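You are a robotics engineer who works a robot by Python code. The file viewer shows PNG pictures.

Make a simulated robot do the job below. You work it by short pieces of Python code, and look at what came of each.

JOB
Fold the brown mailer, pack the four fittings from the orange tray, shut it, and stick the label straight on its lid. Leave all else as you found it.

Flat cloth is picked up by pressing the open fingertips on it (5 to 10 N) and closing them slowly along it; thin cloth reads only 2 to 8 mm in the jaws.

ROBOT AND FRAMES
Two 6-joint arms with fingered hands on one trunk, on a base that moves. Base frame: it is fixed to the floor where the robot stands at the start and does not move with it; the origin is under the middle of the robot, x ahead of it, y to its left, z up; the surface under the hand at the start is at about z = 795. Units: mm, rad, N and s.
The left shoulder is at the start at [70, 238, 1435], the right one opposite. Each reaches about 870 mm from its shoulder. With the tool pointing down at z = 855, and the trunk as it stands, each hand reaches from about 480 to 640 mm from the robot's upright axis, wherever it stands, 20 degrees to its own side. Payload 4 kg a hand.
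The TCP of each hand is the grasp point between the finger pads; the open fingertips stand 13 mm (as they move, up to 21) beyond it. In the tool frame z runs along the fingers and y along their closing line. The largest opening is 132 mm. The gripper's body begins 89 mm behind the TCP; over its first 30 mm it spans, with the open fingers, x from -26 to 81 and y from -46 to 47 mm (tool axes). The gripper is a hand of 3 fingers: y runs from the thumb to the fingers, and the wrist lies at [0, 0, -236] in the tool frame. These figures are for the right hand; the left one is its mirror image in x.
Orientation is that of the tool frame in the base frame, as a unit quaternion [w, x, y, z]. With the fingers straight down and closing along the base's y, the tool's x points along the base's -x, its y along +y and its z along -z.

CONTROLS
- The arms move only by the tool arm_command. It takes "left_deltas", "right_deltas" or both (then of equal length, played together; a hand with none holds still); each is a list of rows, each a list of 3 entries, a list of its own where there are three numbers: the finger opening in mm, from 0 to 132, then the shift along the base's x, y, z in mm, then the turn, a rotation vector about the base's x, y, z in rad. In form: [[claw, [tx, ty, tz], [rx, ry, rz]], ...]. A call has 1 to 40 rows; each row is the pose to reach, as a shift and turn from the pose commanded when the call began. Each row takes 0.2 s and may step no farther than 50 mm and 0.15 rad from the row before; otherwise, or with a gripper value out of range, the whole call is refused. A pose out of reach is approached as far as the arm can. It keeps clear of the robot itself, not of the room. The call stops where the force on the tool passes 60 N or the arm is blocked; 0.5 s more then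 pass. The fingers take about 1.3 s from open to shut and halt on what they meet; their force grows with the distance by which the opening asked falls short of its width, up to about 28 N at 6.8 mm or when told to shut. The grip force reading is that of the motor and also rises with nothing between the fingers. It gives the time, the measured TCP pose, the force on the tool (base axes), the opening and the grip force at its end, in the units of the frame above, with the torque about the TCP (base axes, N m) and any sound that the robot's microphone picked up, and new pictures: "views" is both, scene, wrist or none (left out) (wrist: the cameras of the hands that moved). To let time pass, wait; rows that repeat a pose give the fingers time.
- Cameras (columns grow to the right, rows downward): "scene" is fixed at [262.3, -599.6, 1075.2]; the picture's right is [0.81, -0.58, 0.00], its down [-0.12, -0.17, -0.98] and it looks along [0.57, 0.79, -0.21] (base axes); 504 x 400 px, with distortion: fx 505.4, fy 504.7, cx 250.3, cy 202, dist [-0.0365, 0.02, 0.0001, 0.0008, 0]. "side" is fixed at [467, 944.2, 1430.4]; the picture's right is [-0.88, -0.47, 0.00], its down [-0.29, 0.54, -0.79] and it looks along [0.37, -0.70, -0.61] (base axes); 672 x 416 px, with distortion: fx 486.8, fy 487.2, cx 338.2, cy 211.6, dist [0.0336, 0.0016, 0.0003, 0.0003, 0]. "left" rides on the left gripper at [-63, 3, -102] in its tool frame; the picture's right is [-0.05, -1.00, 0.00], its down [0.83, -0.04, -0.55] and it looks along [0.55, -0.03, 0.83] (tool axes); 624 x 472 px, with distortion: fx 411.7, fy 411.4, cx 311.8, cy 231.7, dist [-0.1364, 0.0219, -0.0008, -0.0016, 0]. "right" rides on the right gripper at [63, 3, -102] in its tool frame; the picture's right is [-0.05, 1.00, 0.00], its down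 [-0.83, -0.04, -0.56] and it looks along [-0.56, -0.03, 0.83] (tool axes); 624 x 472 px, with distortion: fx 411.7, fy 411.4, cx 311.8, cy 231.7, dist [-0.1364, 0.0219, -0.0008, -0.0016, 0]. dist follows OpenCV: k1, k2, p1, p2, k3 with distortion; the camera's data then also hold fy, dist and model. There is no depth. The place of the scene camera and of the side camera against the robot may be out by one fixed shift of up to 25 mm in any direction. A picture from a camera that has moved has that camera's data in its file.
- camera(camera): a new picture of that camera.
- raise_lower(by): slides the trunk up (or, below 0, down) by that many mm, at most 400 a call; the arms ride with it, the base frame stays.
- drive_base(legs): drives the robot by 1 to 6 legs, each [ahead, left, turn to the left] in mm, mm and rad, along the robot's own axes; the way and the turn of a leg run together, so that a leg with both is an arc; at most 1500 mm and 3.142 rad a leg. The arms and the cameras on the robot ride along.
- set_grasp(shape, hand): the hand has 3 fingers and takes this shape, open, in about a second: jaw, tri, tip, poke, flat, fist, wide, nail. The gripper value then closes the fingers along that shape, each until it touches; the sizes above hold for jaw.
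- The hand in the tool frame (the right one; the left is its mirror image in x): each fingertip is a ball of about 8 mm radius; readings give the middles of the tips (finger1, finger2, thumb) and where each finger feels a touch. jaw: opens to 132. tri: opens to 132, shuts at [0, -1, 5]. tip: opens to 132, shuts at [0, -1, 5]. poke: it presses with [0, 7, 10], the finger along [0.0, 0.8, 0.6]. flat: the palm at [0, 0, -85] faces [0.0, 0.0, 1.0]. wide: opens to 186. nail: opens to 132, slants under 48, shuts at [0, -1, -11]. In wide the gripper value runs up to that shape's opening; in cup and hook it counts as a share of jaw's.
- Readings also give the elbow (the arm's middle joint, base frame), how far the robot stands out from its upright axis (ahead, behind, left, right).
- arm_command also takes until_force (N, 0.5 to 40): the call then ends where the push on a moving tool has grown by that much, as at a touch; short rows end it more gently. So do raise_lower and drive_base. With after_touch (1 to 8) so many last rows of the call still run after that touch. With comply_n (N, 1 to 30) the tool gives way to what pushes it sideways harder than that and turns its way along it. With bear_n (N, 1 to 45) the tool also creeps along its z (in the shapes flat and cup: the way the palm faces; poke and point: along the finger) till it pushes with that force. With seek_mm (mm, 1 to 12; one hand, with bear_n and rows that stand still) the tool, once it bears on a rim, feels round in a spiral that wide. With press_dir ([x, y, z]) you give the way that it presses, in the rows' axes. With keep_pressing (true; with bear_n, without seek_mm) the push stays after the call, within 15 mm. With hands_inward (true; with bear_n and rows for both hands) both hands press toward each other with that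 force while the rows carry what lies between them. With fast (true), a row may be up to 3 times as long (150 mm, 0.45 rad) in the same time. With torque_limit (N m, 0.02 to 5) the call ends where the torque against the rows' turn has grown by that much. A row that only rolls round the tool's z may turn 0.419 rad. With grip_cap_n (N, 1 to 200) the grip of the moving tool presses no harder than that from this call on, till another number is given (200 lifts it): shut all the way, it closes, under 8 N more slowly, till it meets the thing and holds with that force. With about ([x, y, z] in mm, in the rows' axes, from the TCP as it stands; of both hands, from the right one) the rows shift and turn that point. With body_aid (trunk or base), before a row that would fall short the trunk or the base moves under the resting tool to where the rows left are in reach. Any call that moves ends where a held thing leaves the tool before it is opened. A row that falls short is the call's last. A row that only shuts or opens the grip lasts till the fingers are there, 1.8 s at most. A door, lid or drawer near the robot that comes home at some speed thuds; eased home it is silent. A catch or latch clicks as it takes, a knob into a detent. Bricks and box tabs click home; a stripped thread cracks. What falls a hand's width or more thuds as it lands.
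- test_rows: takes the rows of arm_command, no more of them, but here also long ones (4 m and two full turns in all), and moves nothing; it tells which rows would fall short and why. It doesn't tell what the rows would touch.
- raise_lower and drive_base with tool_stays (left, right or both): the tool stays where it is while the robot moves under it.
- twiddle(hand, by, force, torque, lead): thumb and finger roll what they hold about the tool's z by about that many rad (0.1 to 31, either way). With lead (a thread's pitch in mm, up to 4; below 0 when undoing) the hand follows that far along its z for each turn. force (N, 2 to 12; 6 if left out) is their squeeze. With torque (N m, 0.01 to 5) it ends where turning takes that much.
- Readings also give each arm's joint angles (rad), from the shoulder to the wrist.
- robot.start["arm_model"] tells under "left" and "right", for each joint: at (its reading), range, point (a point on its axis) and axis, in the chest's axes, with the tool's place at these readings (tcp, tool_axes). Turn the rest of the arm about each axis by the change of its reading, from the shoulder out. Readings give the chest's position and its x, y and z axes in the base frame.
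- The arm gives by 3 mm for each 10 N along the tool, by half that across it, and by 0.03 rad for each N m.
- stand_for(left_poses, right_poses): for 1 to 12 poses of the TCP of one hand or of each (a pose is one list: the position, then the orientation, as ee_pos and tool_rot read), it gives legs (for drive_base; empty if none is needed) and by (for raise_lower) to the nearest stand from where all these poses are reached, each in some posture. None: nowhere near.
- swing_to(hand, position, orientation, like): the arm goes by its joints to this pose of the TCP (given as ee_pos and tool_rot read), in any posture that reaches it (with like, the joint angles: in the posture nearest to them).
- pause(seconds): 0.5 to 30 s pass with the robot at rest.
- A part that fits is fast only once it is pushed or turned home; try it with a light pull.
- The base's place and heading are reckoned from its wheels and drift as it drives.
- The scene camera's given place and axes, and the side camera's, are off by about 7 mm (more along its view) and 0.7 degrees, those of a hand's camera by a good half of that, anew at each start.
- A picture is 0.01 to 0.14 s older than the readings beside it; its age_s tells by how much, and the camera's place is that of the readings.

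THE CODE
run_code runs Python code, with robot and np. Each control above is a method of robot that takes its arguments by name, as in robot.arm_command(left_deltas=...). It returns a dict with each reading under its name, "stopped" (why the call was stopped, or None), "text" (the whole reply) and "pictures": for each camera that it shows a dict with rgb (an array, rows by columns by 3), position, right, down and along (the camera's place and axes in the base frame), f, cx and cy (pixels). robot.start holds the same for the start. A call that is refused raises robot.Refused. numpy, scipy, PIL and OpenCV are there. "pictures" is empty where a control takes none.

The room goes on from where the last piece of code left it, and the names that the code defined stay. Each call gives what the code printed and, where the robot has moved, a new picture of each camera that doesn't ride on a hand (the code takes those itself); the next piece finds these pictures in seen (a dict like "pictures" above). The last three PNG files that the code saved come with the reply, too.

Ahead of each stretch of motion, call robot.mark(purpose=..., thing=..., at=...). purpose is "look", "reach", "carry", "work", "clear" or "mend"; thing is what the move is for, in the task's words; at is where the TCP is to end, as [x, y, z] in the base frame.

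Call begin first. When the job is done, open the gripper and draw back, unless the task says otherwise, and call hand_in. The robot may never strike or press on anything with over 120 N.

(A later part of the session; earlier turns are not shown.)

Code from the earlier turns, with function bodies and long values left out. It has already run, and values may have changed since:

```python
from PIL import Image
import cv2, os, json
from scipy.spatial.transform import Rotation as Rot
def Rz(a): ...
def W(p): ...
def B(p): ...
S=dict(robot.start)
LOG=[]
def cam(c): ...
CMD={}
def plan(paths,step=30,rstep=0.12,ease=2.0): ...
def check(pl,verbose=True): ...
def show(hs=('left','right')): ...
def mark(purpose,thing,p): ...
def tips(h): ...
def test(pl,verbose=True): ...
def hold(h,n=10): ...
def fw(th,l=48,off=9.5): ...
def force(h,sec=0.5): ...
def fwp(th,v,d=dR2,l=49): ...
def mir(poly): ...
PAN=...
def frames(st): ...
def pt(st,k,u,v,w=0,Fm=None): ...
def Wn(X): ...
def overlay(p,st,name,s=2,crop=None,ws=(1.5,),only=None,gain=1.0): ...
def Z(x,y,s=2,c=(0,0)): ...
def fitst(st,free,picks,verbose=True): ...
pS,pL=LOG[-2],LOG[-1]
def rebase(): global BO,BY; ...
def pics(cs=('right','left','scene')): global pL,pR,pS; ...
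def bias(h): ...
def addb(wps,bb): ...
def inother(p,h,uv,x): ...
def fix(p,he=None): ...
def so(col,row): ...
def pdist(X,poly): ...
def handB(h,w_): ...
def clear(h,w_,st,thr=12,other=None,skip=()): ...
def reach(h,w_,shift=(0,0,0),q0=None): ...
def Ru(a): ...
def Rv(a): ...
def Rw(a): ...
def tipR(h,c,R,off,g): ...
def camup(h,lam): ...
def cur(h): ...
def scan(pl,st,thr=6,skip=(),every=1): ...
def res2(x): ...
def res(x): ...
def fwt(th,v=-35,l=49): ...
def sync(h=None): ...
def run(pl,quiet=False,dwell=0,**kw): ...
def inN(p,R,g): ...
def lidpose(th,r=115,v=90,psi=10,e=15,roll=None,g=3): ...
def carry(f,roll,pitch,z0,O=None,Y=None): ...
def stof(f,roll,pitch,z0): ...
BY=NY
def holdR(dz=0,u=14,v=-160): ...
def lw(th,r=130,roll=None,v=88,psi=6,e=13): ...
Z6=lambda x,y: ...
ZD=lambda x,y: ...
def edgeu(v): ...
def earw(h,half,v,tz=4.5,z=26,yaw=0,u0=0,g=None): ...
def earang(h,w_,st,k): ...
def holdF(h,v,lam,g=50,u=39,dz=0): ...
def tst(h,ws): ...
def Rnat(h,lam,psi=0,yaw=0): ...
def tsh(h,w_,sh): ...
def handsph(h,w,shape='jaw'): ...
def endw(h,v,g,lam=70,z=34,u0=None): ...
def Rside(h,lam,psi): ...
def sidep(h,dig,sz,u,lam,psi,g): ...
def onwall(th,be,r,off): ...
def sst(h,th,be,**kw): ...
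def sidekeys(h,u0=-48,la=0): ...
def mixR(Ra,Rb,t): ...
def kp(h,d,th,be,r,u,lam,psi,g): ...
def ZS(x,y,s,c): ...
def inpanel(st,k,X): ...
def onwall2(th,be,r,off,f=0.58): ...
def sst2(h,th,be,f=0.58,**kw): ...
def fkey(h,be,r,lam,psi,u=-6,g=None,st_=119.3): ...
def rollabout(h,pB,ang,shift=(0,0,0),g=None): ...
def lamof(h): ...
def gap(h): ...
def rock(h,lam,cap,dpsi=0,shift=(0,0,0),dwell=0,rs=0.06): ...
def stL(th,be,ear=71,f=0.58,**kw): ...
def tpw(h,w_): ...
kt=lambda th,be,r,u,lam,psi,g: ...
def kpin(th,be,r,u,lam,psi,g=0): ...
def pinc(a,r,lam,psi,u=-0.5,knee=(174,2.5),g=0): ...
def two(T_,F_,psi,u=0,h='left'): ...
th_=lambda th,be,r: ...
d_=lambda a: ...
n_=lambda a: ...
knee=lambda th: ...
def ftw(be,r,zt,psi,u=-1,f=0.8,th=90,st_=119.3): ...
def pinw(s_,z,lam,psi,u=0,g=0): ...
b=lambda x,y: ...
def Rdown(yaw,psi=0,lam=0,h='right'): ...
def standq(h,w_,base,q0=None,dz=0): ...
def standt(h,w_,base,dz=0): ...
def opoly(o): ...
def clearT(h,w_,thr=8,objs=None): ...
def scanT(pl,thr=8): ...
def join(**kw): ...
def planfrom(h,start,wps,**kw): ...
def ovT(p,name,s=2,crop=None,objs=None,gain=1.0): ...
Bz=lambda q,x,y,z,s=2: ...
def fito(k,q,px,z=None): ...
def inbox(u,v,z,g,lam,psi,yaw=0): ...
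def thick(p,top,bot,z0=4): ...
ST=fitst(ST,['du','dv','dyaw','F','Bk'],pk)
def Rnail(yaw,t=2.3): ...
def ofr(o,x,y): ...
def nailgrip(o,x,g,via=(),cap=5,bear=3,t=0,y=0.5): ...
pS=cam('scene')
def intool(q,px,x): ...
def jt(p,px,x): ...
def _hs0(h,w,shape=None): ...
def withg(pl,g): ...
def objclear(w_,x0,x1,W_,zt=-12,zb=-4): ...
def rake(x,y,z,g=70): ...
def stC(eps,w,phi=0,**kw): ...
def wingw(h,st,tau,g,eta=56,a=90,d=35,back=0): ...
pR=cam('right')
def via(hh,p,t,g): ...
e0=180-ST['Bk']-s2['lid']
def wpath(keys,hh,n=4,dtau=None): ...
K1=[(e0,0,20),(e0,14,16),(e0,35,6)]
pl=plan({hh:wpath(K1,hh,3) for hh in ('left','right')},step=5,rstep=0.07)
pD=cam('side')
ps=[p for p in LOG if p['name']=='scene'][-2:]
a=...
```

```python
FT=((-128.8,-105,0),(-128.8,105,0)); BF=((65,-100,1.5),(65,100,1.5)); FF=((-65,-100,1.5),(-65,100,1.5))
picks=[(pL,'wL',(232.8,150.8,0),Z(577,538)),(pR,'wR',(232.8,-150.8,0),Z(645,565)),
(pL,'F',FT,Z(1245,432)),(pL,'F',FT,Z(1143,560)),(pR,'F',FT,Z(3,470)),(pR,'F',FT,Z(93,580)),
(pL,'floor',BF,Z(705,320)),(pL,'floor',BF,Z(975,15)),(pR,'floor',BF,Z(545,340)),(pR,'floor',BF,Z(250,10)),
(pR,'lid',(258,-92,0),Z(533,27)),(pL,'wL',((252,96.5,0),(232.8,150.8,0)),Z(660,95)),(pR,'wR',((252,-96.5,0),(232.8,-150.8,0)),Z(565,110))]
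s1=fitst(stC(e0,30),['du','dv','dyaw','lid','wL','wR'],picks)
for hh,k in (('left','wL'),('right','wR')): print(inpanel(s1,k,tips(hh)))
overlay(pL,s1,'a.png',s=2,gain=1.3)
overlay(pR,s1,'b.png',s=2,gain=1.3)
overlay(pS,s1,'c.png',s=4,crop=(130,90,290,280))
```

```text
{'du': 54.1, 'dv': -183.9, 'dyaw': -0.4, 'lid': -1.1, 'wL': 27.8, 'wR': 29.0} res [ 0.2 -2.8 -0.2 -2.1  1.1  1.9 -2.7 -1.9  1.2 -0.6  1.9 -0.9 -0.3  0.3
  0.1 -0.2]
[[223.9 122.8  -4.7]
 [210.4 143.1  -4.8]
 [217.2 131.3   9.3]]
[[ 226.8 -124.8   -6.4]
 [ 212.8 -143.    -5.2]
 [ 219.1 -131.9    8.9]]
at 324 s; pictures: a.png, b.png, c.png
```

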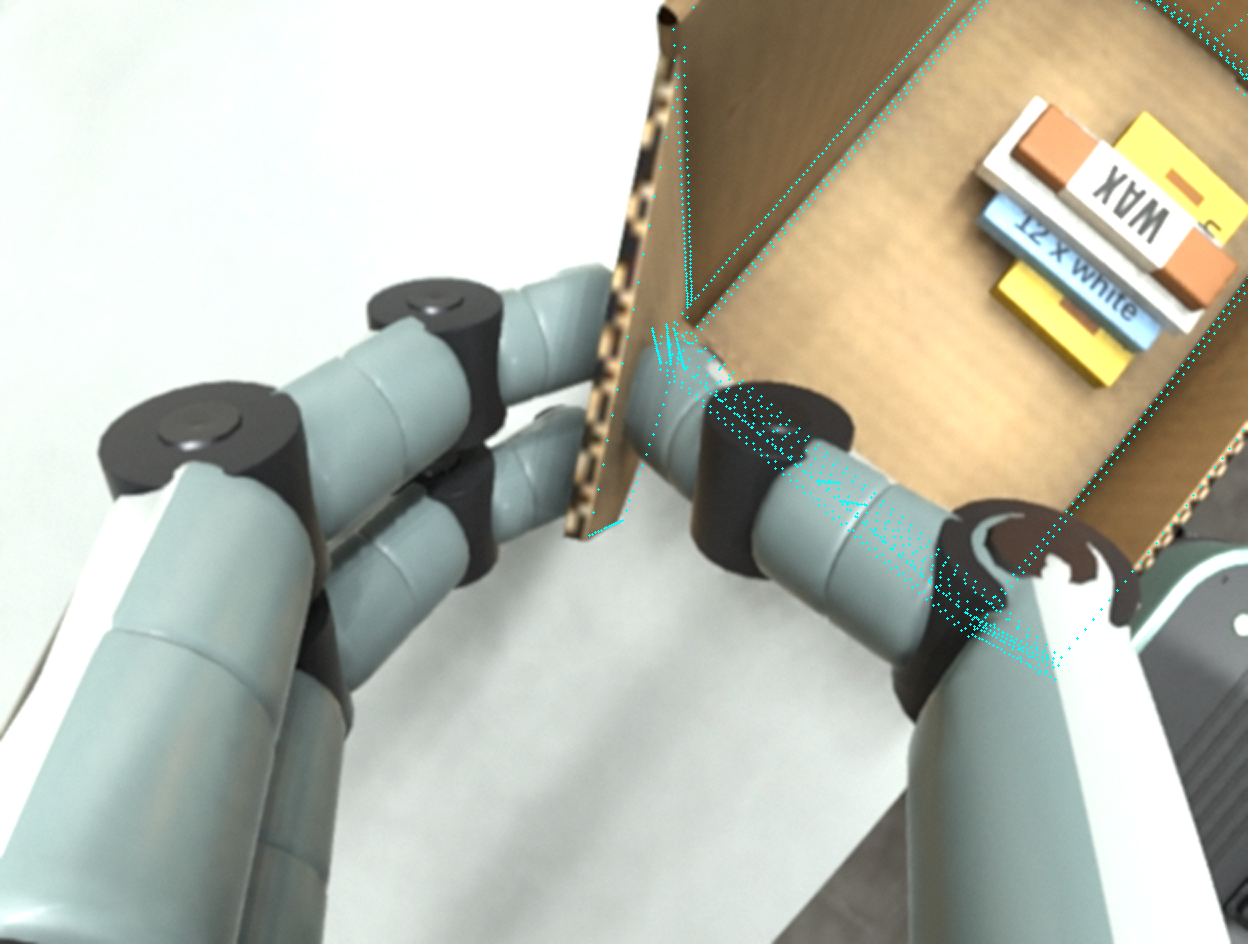

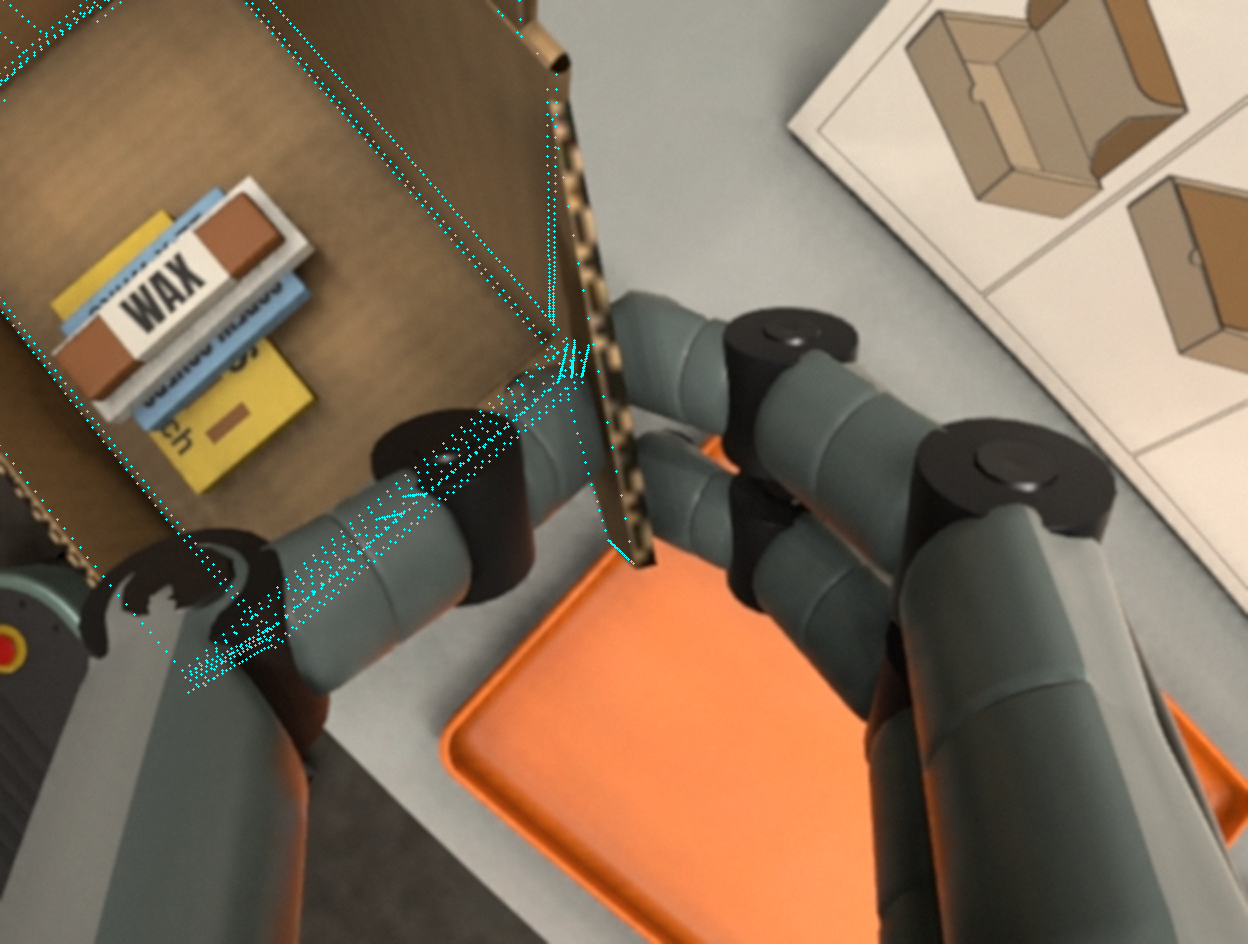

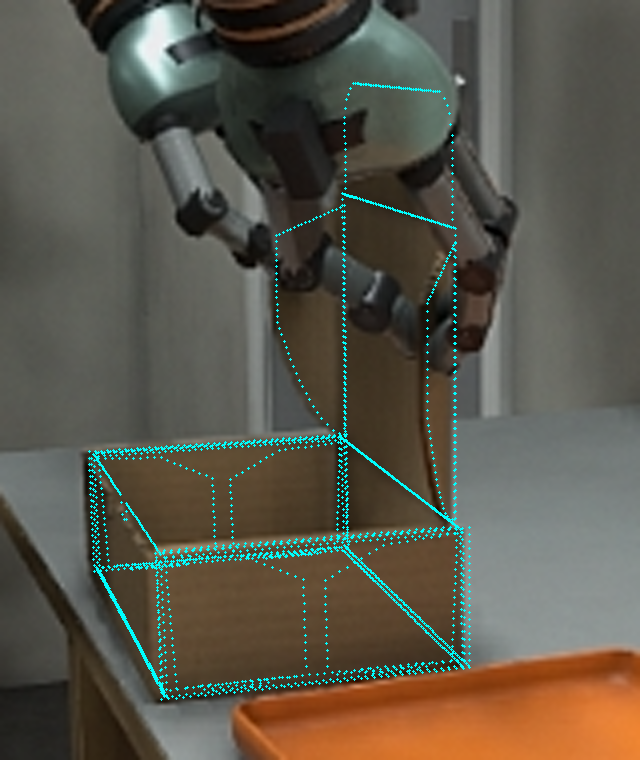

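```python
ST.update(du=s1['du'],dv=s1['dv'],dyaw=s1['dyaw'])
def wpath(keys,hh,n=4):
    out=[]
    for a,b in zip(keys[:-1],keys[1:]):
        for s in np.arange(1,n+1)/n:
            k=np.array(a)*(1-s)+np.array(b)*s
            out.append(wingw(hh,stC(k[0],k[1]),k[2],0,a=k[3]))
    return out
KK={'left':[(90.5,34,7,89.5),(90,70,-12,88.5),(89,100,-25,88)],'right':[(90.5,34,7,90),(90,70,-14,89),(89,100,-28.5,88.5)]}
KD2={'left':[KK['left'][-1],(78,100,-25,87.5),(44,100,-25,88)],'right':[KK['right'][-1],(78,100,-28.5,88),(44,100,-28.5,88.5)]}
pl=plan({hh:wpath(KK[hh],hh,5) for hh in KK},step=6,rstep=0.08)
check(pl); print(test(pl)); scan(pl,lambda s:stC(90,30+68*s),thr=4)
pl2=plan({hh:wpath(KK[hh],hh,5)+wpath(KD2[hh],hh,5) for hh in KK},step=6,rstep=0.08)
check(pl2); print(test(pl2))
print(clear('right',pl2['right'][-1],stC(44,96),15,pl2['left'][-1]))
```

```text
left rows 14 min margin 0.26 at 13, err 0.0, max dq 0.09 q [ 0.39 -0.15  0.    1.39  0.22 -1.13  1.58]
right rows 14 min margin 0.25 at 13, err 0.0, max dq 0.08 q [ 0.39 -0.16  0.    1.38  0.27 -1.11  1.56]
True
left clear: {'wL': (-7, 'f2_0tip', 8)}
right clear: {'wR': (-8, 'f2_0tip', 11)}
left rows 27 min margin 0.24 at 17, err 0.0, max dq 0.40 q [ 0.03 -0.13  0.    1.2   2.06 -0.36 -0.5 ]
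right rows 27 min margin 0.23 at 17, err 0.0, max dq 0.35 q [ 0.04 -0.14  0.    1.18  2.03 -0.41 -0.48]
right hand would fall short: row 16, 17, 18, 19, 20, 21, 22, 23, 24, 25, 26, 27 (row 16: the arm would meet the robot's body; short by 8.0 mm and 0.087 rad; another posture of the arm reaches the last pose; with body_aid the robot looks for a place from which the rows are in reach)
left 
False
{'lid': (14, 'f1_0tip'), 'wR': (-5, 'f2_0tip'), 'oR': (13, 'f2_0'), 'tR': (12, 'f2_0'), 'iR': (14, 'f2_0')}
at 324 s; pictures: scene, side
```

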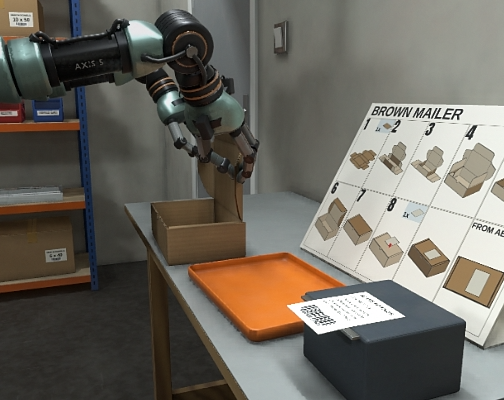

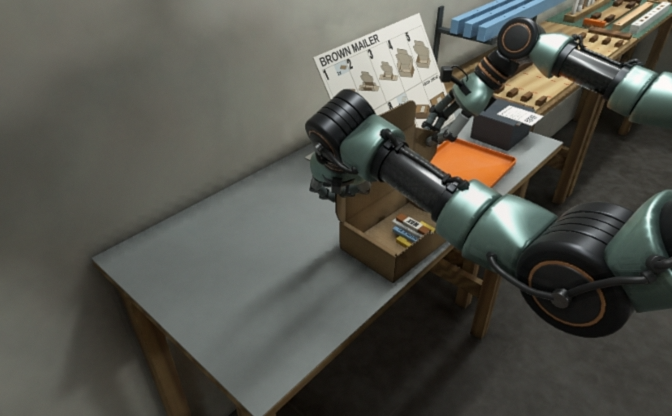

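```python
for tR,tL in ((-32.5,-29),(-33.5,-30),(-35,-31)):
    KK={'left':[(90.5,34,7,89.5),(90,70,-13,88.5),(89,100,tL,88)],'right':[(90.5,34,7,90),(90,70,-15,89),(89,100,tR,88.5)]}
    KD2={'left':[KK['left'][-1],(78,100,tL,87.5),(44,100,tL,88)],'right':[KK['right'][-1],(78,100,tR,88),(44,100,tR,88.5)]}
    pl2=plan({hh:wpath(KK[hh],hh,5)+wpath(KD2[hh],hh,5) for hh in KK},step=6,rstep=0.08)
    check(pl2); print(tR,tL,test(pl2))
```

```text
left rows 27 min margin 0.29 at 17, err 0.0, max dq 0.32 q [ 0.05 -0.09  0.    1.17  2.02 -0.44 -0.43]
right rows 27 min margin 0.27 at 17, err 0.0, max dq 0.29 q [ 0.07 -0.1   0.    1.15  2.   -0.49 -0.43]
-32.5 -29 True
left rows 27 min margin 0.30 at 17, err 0.0, max dq 0.31 q [ 0.06 -0.08  0.    1.17  2.02 -0.46 -0.42]
right rows 27 min margin 0.28 at 17, err 0.0, max dq 0.27 q [ 0.07 -0.09  0.    1.14  1.99 -0.51 -0.42]
-33.5 -30 True
left rows 27 min margin 0.31 at 17, err 0.0, max dq 0.29 q [ 0.06 -0.08  0.    1.16  2.01 -0.48 -0.41]
right rows 27 min margin 0.30 at 17, err 0.0, max dq 0.26 q [ 0.08 -0.08  0.    1.12  1.99 -0.54 -0.4 ]
-35 -31 True
at 324 s; pictures: scene, side
```

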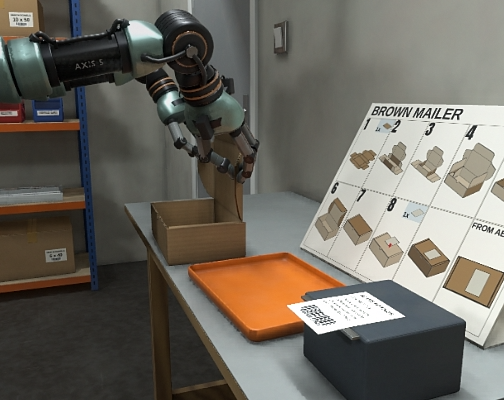

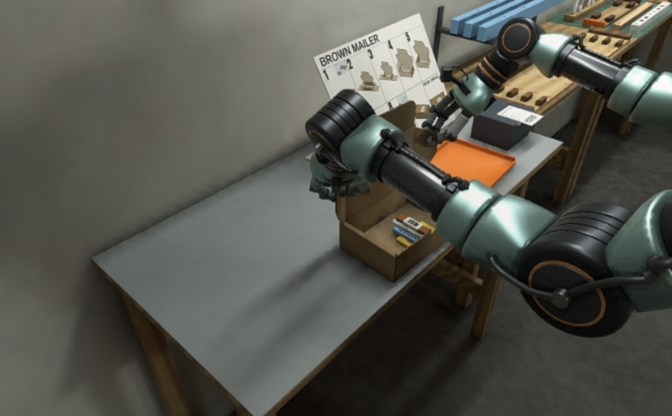

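```python
tR,tL=-32.5,-29
KK={'left':[(90.5,34,7,89.5),(90,70,-13,88.5),(89,100,tL,88)],'right':[(90.5,34,7,90),(90,70,-15,89),(89,100,tR,88.5)]}
pl=plan({hh:wpath(KK[hh],hh,5) for hh in KK},step=5,rstep=0.07)
mark('work','brown mailer: fold the wings of the lid',B(pl['right'][-1][0]))
r=run(pl)
pics(); pD=cam('side')
print(tips('left'),tips('right'))
s2=stC(89,95)
overlay(pL,s2,'a.png',s=2,gain=1.3)
overlay(pR,s2,'b.png',s=2,gain=1.3)
overlay(pS,s2,'c.png',s=4,crop=(130,90,290,280))
```

```text
stopped: None {'left_touch': [[-9.4, 2.4, 10.4], [13.8, 4.3, 11.0], [-0.3, -4.5, -0.6]], 'right_touch': [[8.8, 3.5, 11.2], [-14.3, 3.9, 12.1], [0.0, -7.7, -4.3]]}
t 327.8
left B [ 82.1 -89.  155.4] cmd [ 82.3 -92.  154.3] z [ 0.59 -0.38 -0.72] F [-1.2  8.2 -0.6] w 0.8 gf 20.0
right B [  80.3 -279.2  155.6] cmd [  80.9 -276.5  154.6] z [ 0.58  0.42 -0.7 ] F [ 0.5 -8.   0.6] w 0.2 gf 20.0
[[  95.4  -82.6  157.5]
 [  75.7  -84.9  143.4]
 [  83.5 -100.2  156.2]] [[  92.8 -285.1  157. ]
 [  75.1 -281.6  142.7]
 [  81.7 -267.1  156.2]]
at 328 s; pictures: scene, side, a.png, b.png, c.png
```

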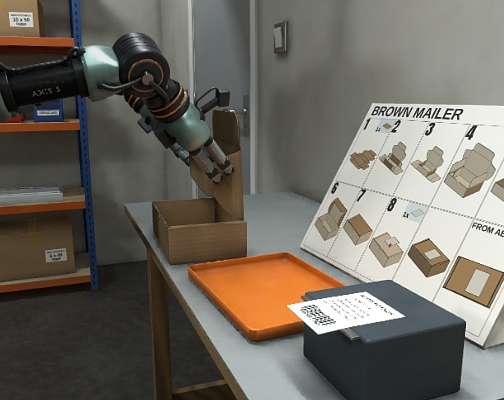

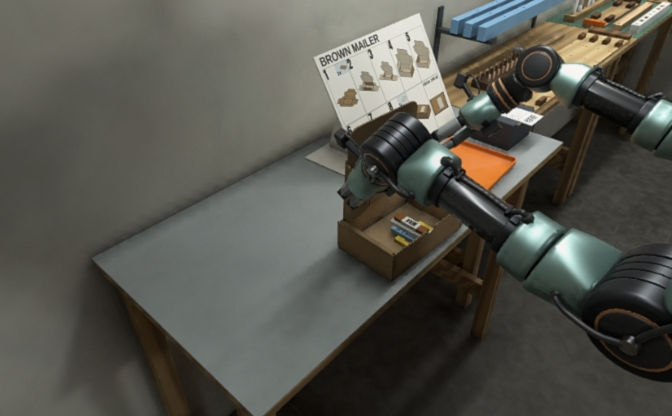

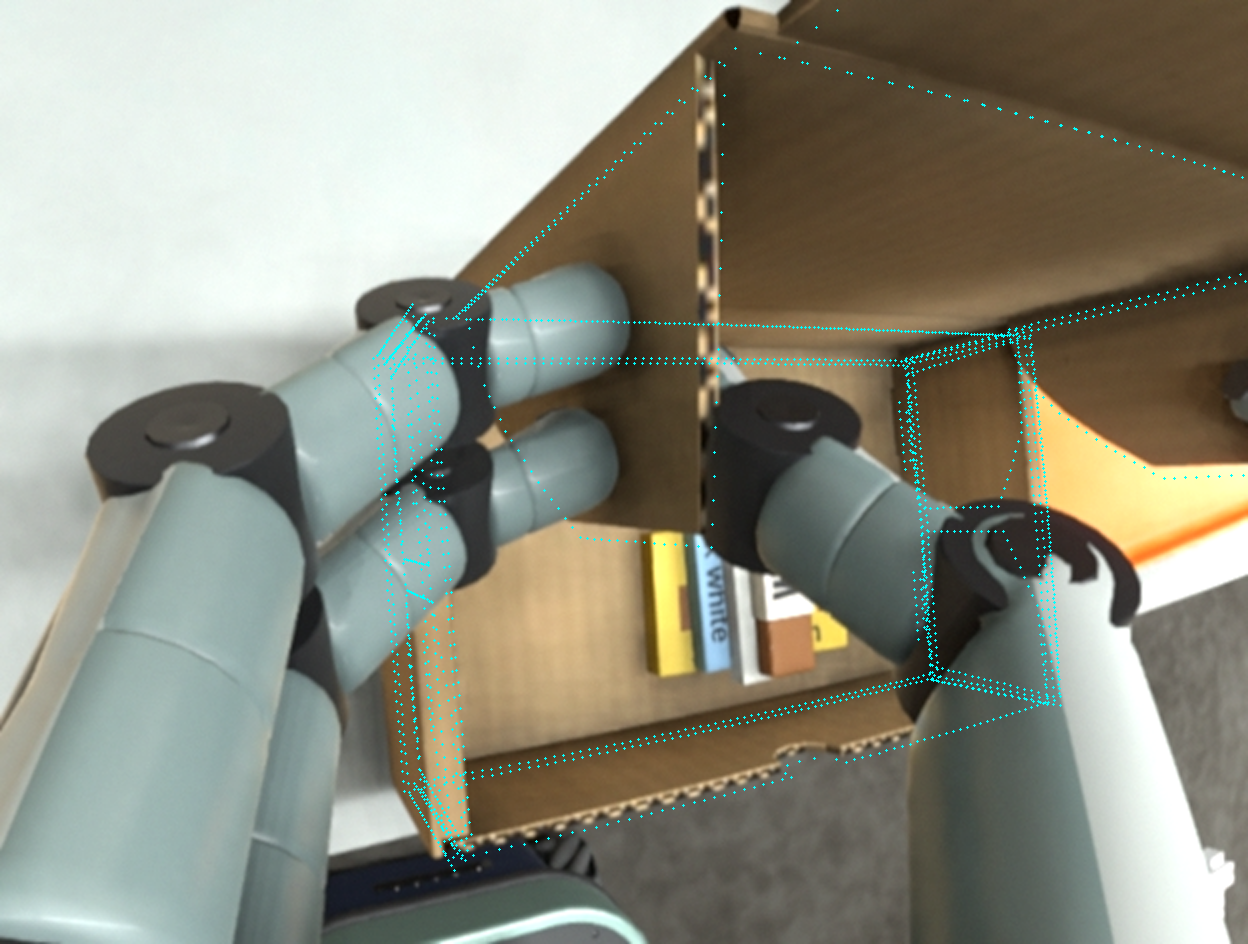

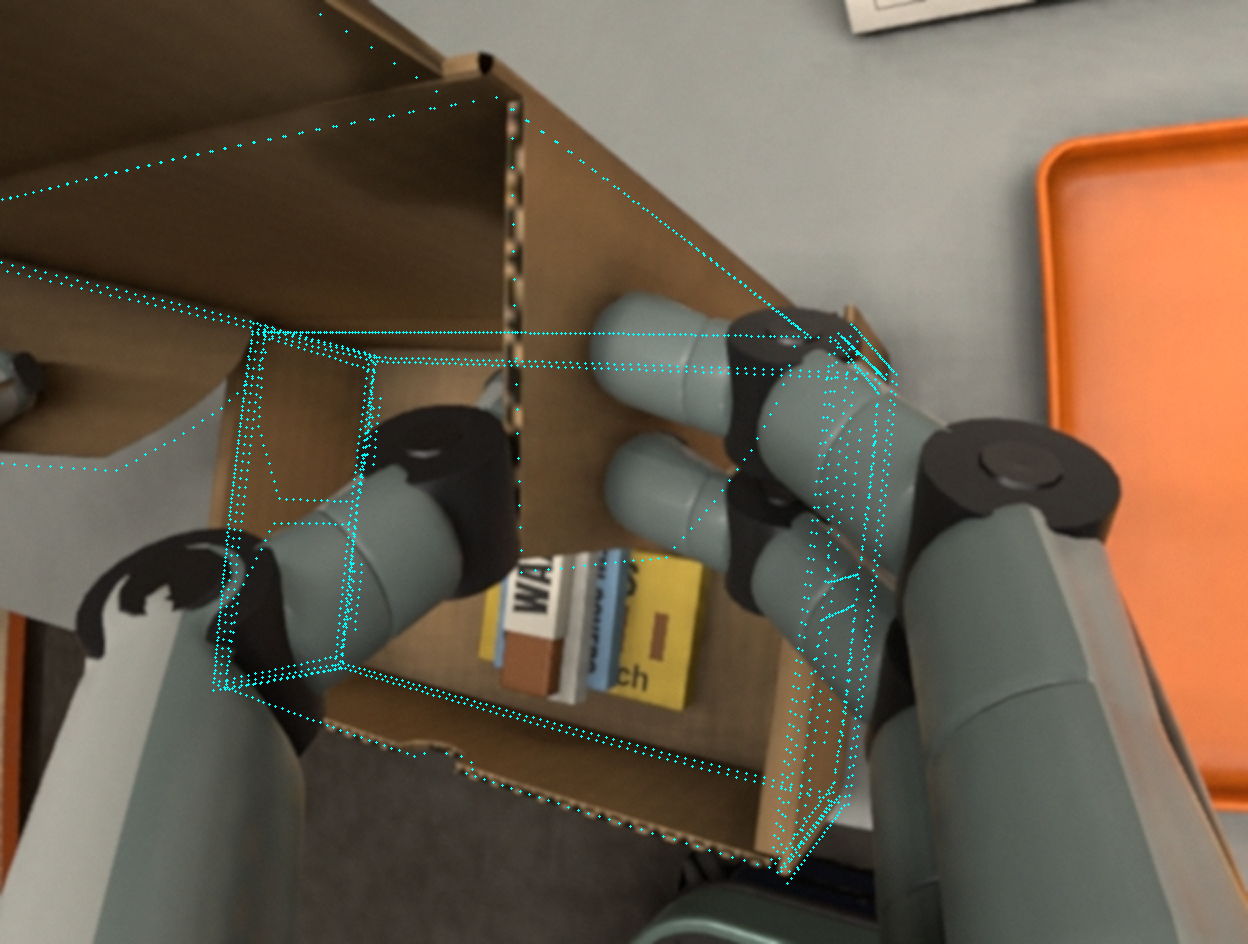

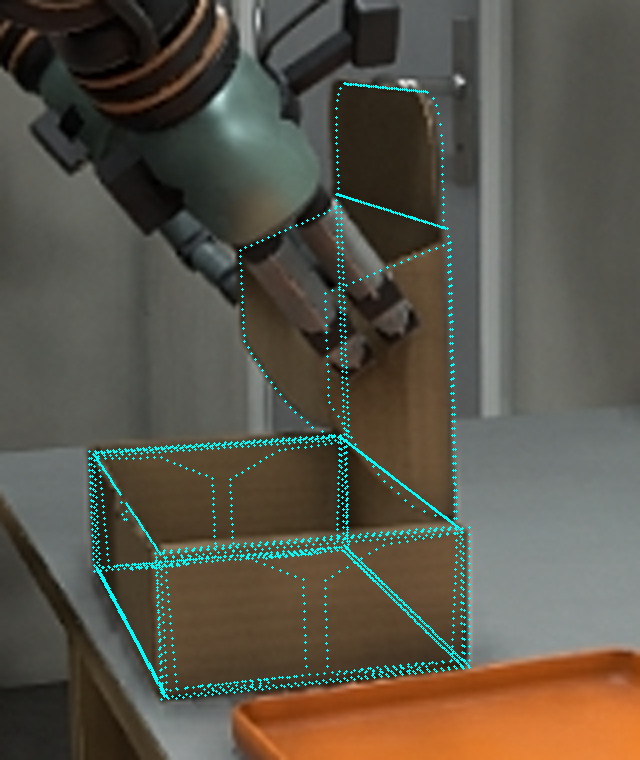

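```python
picks=[(pL,'wL',((186,150.8,-1.5),(232.8,150.8,-1.5)),Z(600,523)),(pL,'wL',((186,150.8,-1.5),(232.8,150.8,-1.5)),Z(690,532)),
(pR,'wR',((186,-150.8,-1.5),(232.8,-150.8,-1.5)),Z(530,555)),(pR,'wR',((186,-150.8,-1.5),(232.8,-150.8,-1.5)),Z(640,549)),
(pL,'F',FT,Z(480,840)),(pL,'F',FT,Z(900,737)),(pR,'F',FT,Z(335,724)),(pR,'F',FT,Z(760,862)),
(pL,'F',(-118.8,0,0),Z(808,748)),(pR,'F',(-118.8,0,0),Z(432,745)),
(pL,'floor',BF,Z(740,346)),(pL,'floor',BF,Z(885,348)),(pR,'floor',BF,Z(385,346)),(pR,'floor',BF,Z(495,350)),
(pL,'wL',((252,96.5,0),(232.8,150.8,0)),Z(706,70)),(pL,'wL',((252,96.5,0),(232.8,150.8,0)),Z(708,380)),
(pR,'wR',((252,-96.5,0),(232.8,-150.8,0)),Z(514,115)),(pR,'wR',((252,-96.5,0),(232.8,-150.8,0)),Z(513,400)),
(pL,'lid',(258,96.5,0),Z(733,17)),(pR,'lid',(258,-96.5,0),Z(486,63))]
s2=fitst(stC(89,95),['du','dv','dyaw','lid','wL','wR'],picks)
for hh,k in (('left','wL'),('right','wR')): print(inpanel(s2,k,tips(hh)))
print(B(np.array(S['chest_position'])) if 'chest_position' in S else [k for k in S])
```

```text
{'du': 58.5, 'dv': -183.0, 'dyaw': -0.5, 'lid': 1.6, 'wL': 97.8, 'wR': 97.9} res [ 0.7  1.9 -0.6 -3.2  0.5  0.1 -2.3 -3.6 -6.4  2.  13.5  0.7  2.4  2.7
  2.1  1.3 -0.9 -0.6  1.8  1.  -0.3  0.7  0.2  4.3]
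[[223.6 122.1  -7.8]
 [210.2 142.5  -8.1]
 [222.7 136.2   8.1]]
[[ 223.1 -122.8   -8.9]
 [ 209.5 -141.3   -8.1]
 [ 222.7 -136.4    7.3]]
['stopped', 'text', 'time_s', 'left_ee_pos', 'left_tool_rot', 'left_contact_force', 'left_moment', 'left_grip_width', 'left_grasp_force', 'left_shape', 'left_fingertips', 'left_joint angles', 'left_elbow', 'right_ee_pos', 'right_tool_rot', 'right_contact_force', 'right_moment', 'right_grip_width', 'right_grasp_force', 'right_shape', 'right_fingertips', 'right_joint angles', 'right_elbow', 'trunk travel left (down, up)', 'robot x, y, heading', 'stands out', 'chest position', 'chest axes', 'pictures', 'arm_model', "left joints allow a turn about the tool's z of", "right joints allow a turn about the tool's z of", 'right hand out of reach, approached as far as the arm can', 'left_mean force', 'left_still pressing with', 'right_mean force', 'left_touch', 'right_touch', 'right_still pressing with', 'stopped in row 7 (left hand)', 'stopped in row 5 (right hand)', 'stopped in row 8 (right hand)', 'heard', 'stopped in row 4 (right hand)', 'stopped in row 6 (right hand)', 'stopped in row 3 (right hand)']
at 328 s; pictures: none, as the robot has not moved
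```

```python
ST.update(du=57.0,dv=-183.7,dyaw=-0.5)
def lidrot(w_,e_from,e_to,comp=0):
    "turn a hand pose about the lid's hinge; comp: mm toward the hinge"
    R0,t0=frames(stC(e_from,90))['lid']; R1,t1=frames(stC(e_to,90))['lid']
    p=B(w_[0]); R=Rz(BY).T@w_[1]
    q=R0.T@(p-t0)-np.array([comp,0,0])
    return (W(R1@q+t1),Rz(BY)@R1@R0.T@R,w_[2])
st0={hh:tuple(CMD[hh]) for hh in KK}
es=[86,82,76,70,64,58,52,47,43]; cp=[1.2,2.2,2.5,2.5,2.2,2,1.8,1.5,1.5]
pl=plan({hh:[lidrot(st0[hh],88,e,c) for e,c in zip(es,cp)] for hh in KK},step=6,rstep=0.055)
check(pl); print(test(pl)); scan(pl,lambda s:stC(88-45*s,98),thr=8)
print(B(pl['left'][-1][0]),B(pl['right'][-1][0]))
```

```text
left rows 17 min margin 0.28 at 5, err 0.0, max dq 0.29 q [ 0.06 -0.1   0.    1.15  2.1  -0.43 -0.52]
right rows 17 min margin 0.26 at 6, err 0.0, max dq 0.26 q [ 0.07 -0.11  0.    1.13  2.04 -0.47 -0.48]
True
left clear: {'wL': (-6, 'th_0', 3)}
right clear: {'wR': (-8, 'th_0', 12)}
[ 31.14386859 -90.00803072  98.20881438] [  29.1998622  -277.29130598   97.92110712]
at 328 s; pictures: scene, side
```

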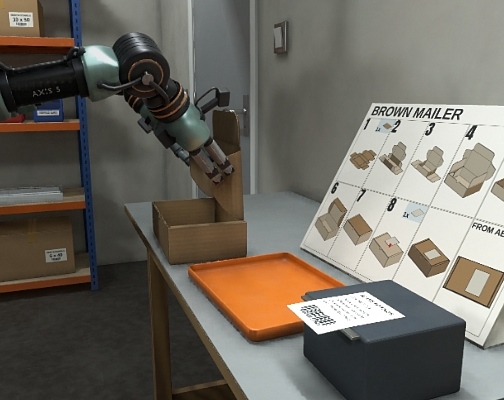

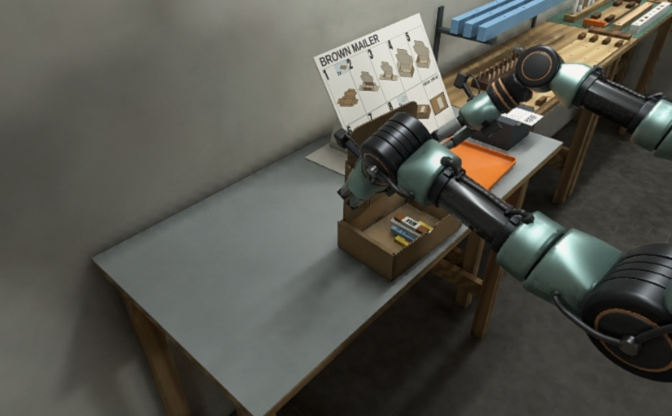

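```python
es=[86,82,76,70,65]; cp=[1.2,2.2,2.5,2.5,2.3]
pl=plan({hh:[lidrot(st0[hh],88,e,c) for e,c in zip(es,cp)] for hh in KK},step=6,rstep=0.055)
mark('work','brown mailer: lower the lid with its wings inside',B(pl['right'][-1][0]))
r=run(pl)
pics(); pD=cam('side')
print(tips('left'),tips('right'))
s2=stC(65,98)
overlay(pL,s2,'a.png',s=2,gain=1.3)
overlay(pR,s2,'b.png',s=2,gain=1.3)
overlay(pS,s2,'c.png',s=4,crop=(110,90,270,280))
```

```text
stopped: None {'left_touch': [[-9.9, 3.5, 10.9], [13.0, 4.0, 11.2], [-0.1, -5.1, -0.8]], 'right_touch': [[9.0, 3.6, 11.4], [-14.1, 5.2, 11.8], [-0.4, -8.9, -4.9]]}
t 330.1
left B [ 49.8 -90.4 130.7] cmd [ 51.1 -90.2 129.7] z [ 0.82 -0.38 -0.43] F [-0.5  9.7  0.5] w 1.5 gf 20.0
right B [  49.7 -278.5  131.1] cmd [  49.1 -277.5  129.5] z [ 0.81  0.42 -0.41] F [-1.4 -8.8  4.6] w 0.4 gf 20.1
[[  61.7  -84.7  136.9]
 [  49.   -87.1  114.8]
 [  50.8 -101.5  132. ]] [[  60.9 -284.4  137.4]
 [  50.  -280.9  117.2]
 [  50.6 -266.7  133.2]]
at 330 s; pictures: scene, side, a.png, b.png, c.png
```

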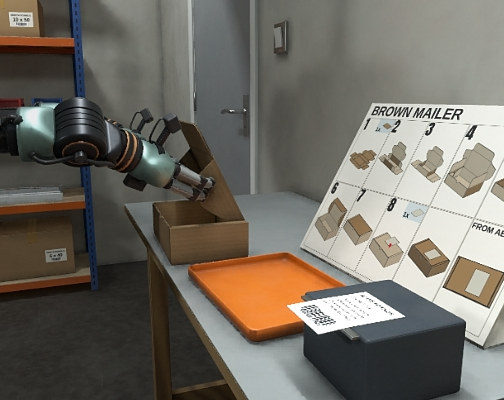

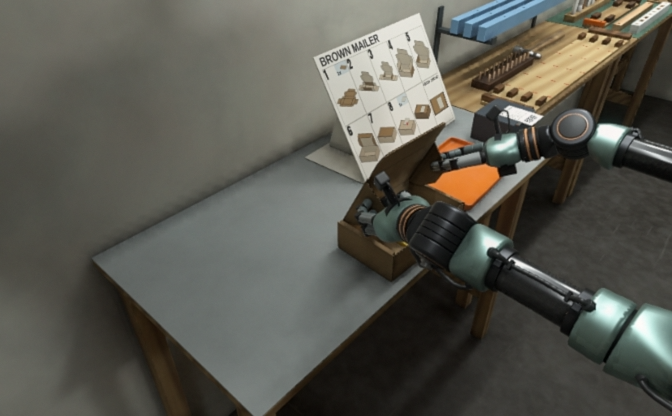

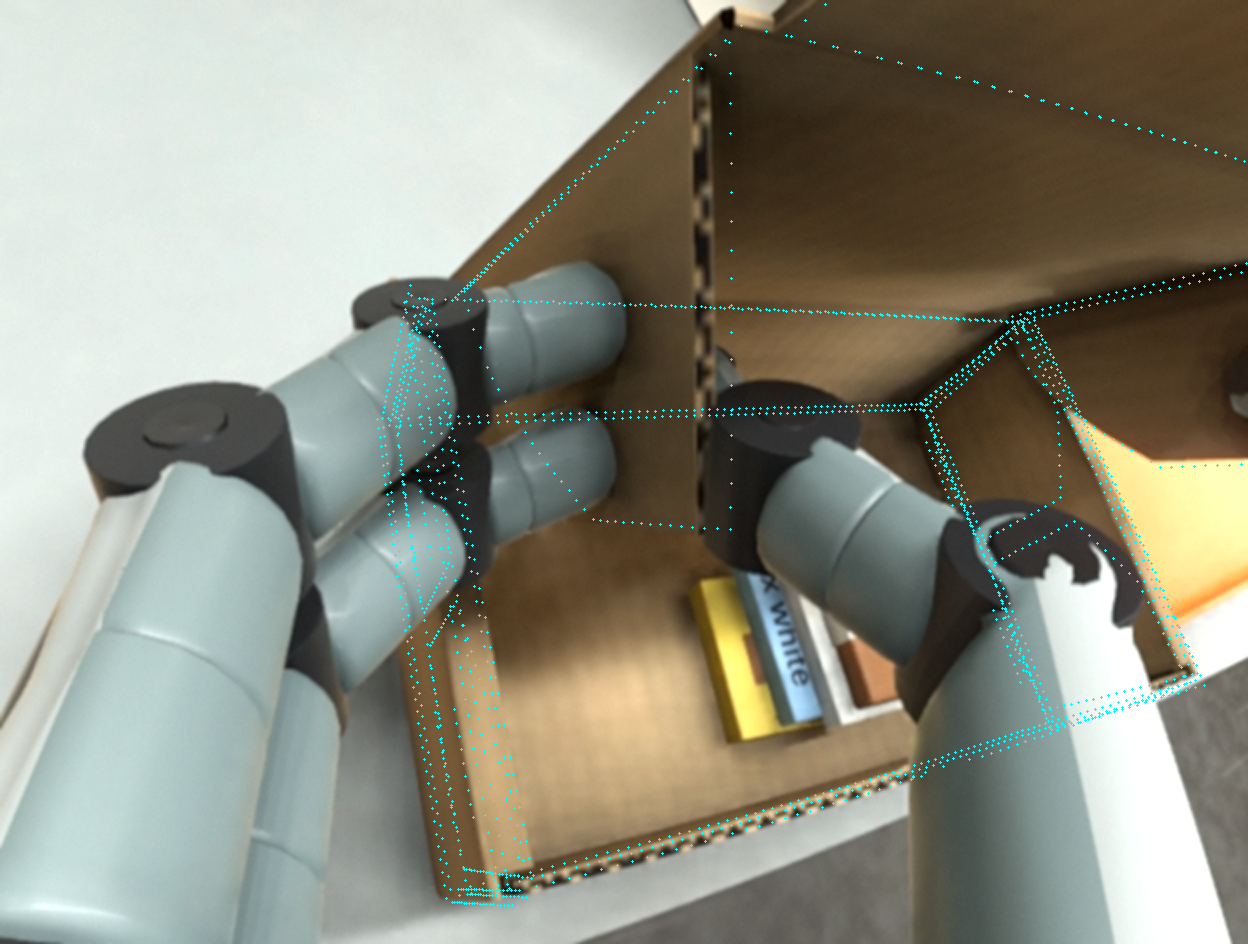

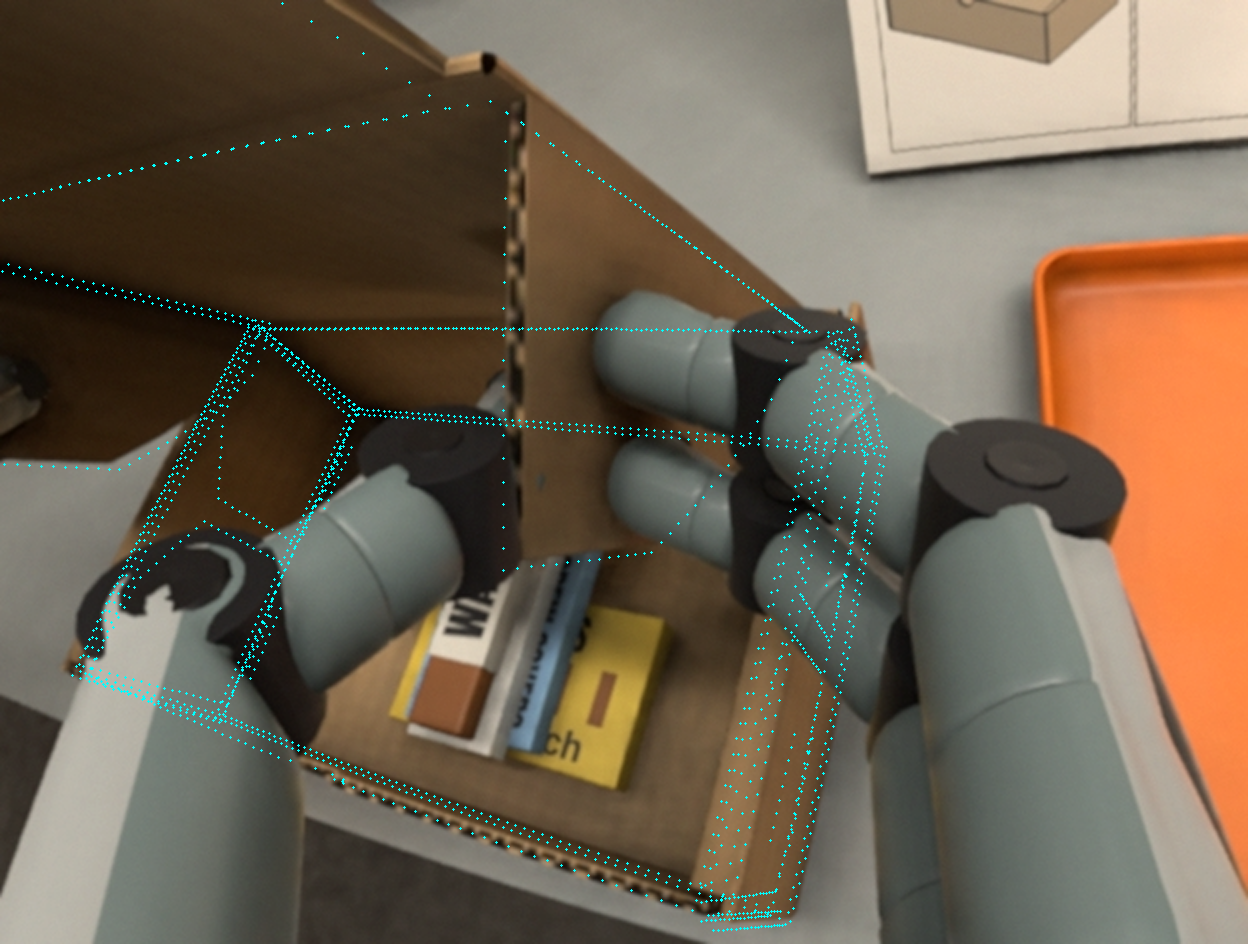

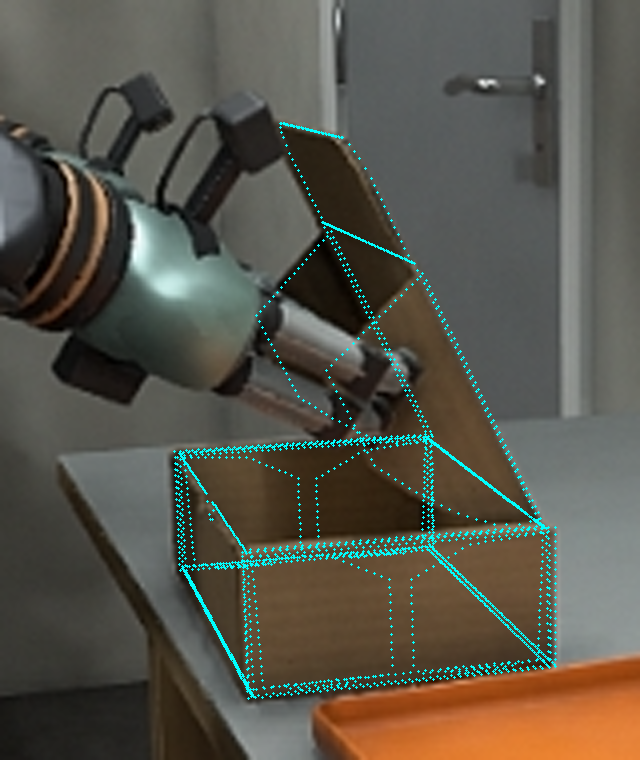

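```python
es=[60,54,48,42.5]; cp=[2.2,2,1.8,1.5]; ov=[0.5,1,1.5,1.5]
def shiftB(w_,d): return (w_[0]+Rz(BY)@np.asarray(d,float),w_[1],w_[2])
pl=plan({hh:[shiftB(lidrot(st0[hh],88,e,c),(0,o*(1 if hh=='left' else -1),0)) for e,c,o in zip(es,cp,ov)] for hh in KK},step=6,rstep=0.05)
check(pl)
mark('work','brown mailer: lower the lid with its wings inside',B(pl['right'][-1][0]))
r=run(pl)
pics(); pD=cam('side')
print(tips('left'),tips('right'))
s2=stC(43,95)
overlay(pL,s2,'a.png',s=2,gain=1.3)
overlay(pR,s2,'b.png',s=2,gain=1.3)
overlay(pS,s2,'c.png',s=4,crop=(90,110,270,280))
```

```text
left rows 10 min margin 0.28 at 0, err 0.0, max dq 0.28 q [ 0.06 -0.09  0.    1.14  2.13 -0.44 -0.54]
right rows 10 min margin 0.26 at 0, err 0.0, max dq 0.24 q [ 0.07 -0.1   0.    1.12  2.07 -0.48 -0.51]
stopped: None {'left_touch': [[-8.5, 3.0, 10.5], [13.9, 4.3, 10.6], [0.0, -4.5, -0.9]], 'right_touch': [[8.7, 4.5, 11.0], [-15.4, 4.7, 11.7], [0.2, -6.8, -2.9]]}
t 332.5
left B [ 31.5 -88.1  97.1] cmd [ 30.8 -88.5  97.4] z [ 0.92 -0.39 -0.08] F [-0.3  5.8 -0.7] w 1.0 gf 20.2
right B [  28.1 -277.9   98.1] cmd [  28.9 -278.8   97.1] z [ 0.9   0.43 -0.08] F [ 0.9 -4.9  3.5] w 0.1 gf 20.4
[[ 40.2 -82.4 107.3]
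 [ 36.9 -84.9  82.1]
 [ 31.9 -99.2  98.8]] [[  37.3 -283.2  107.7]
 [  33.8 -281.4   84.9]
 [  27.9 -266.9   99.2]]
at 333 s; pictures: scene, side, a.png, b.png, c.png
```

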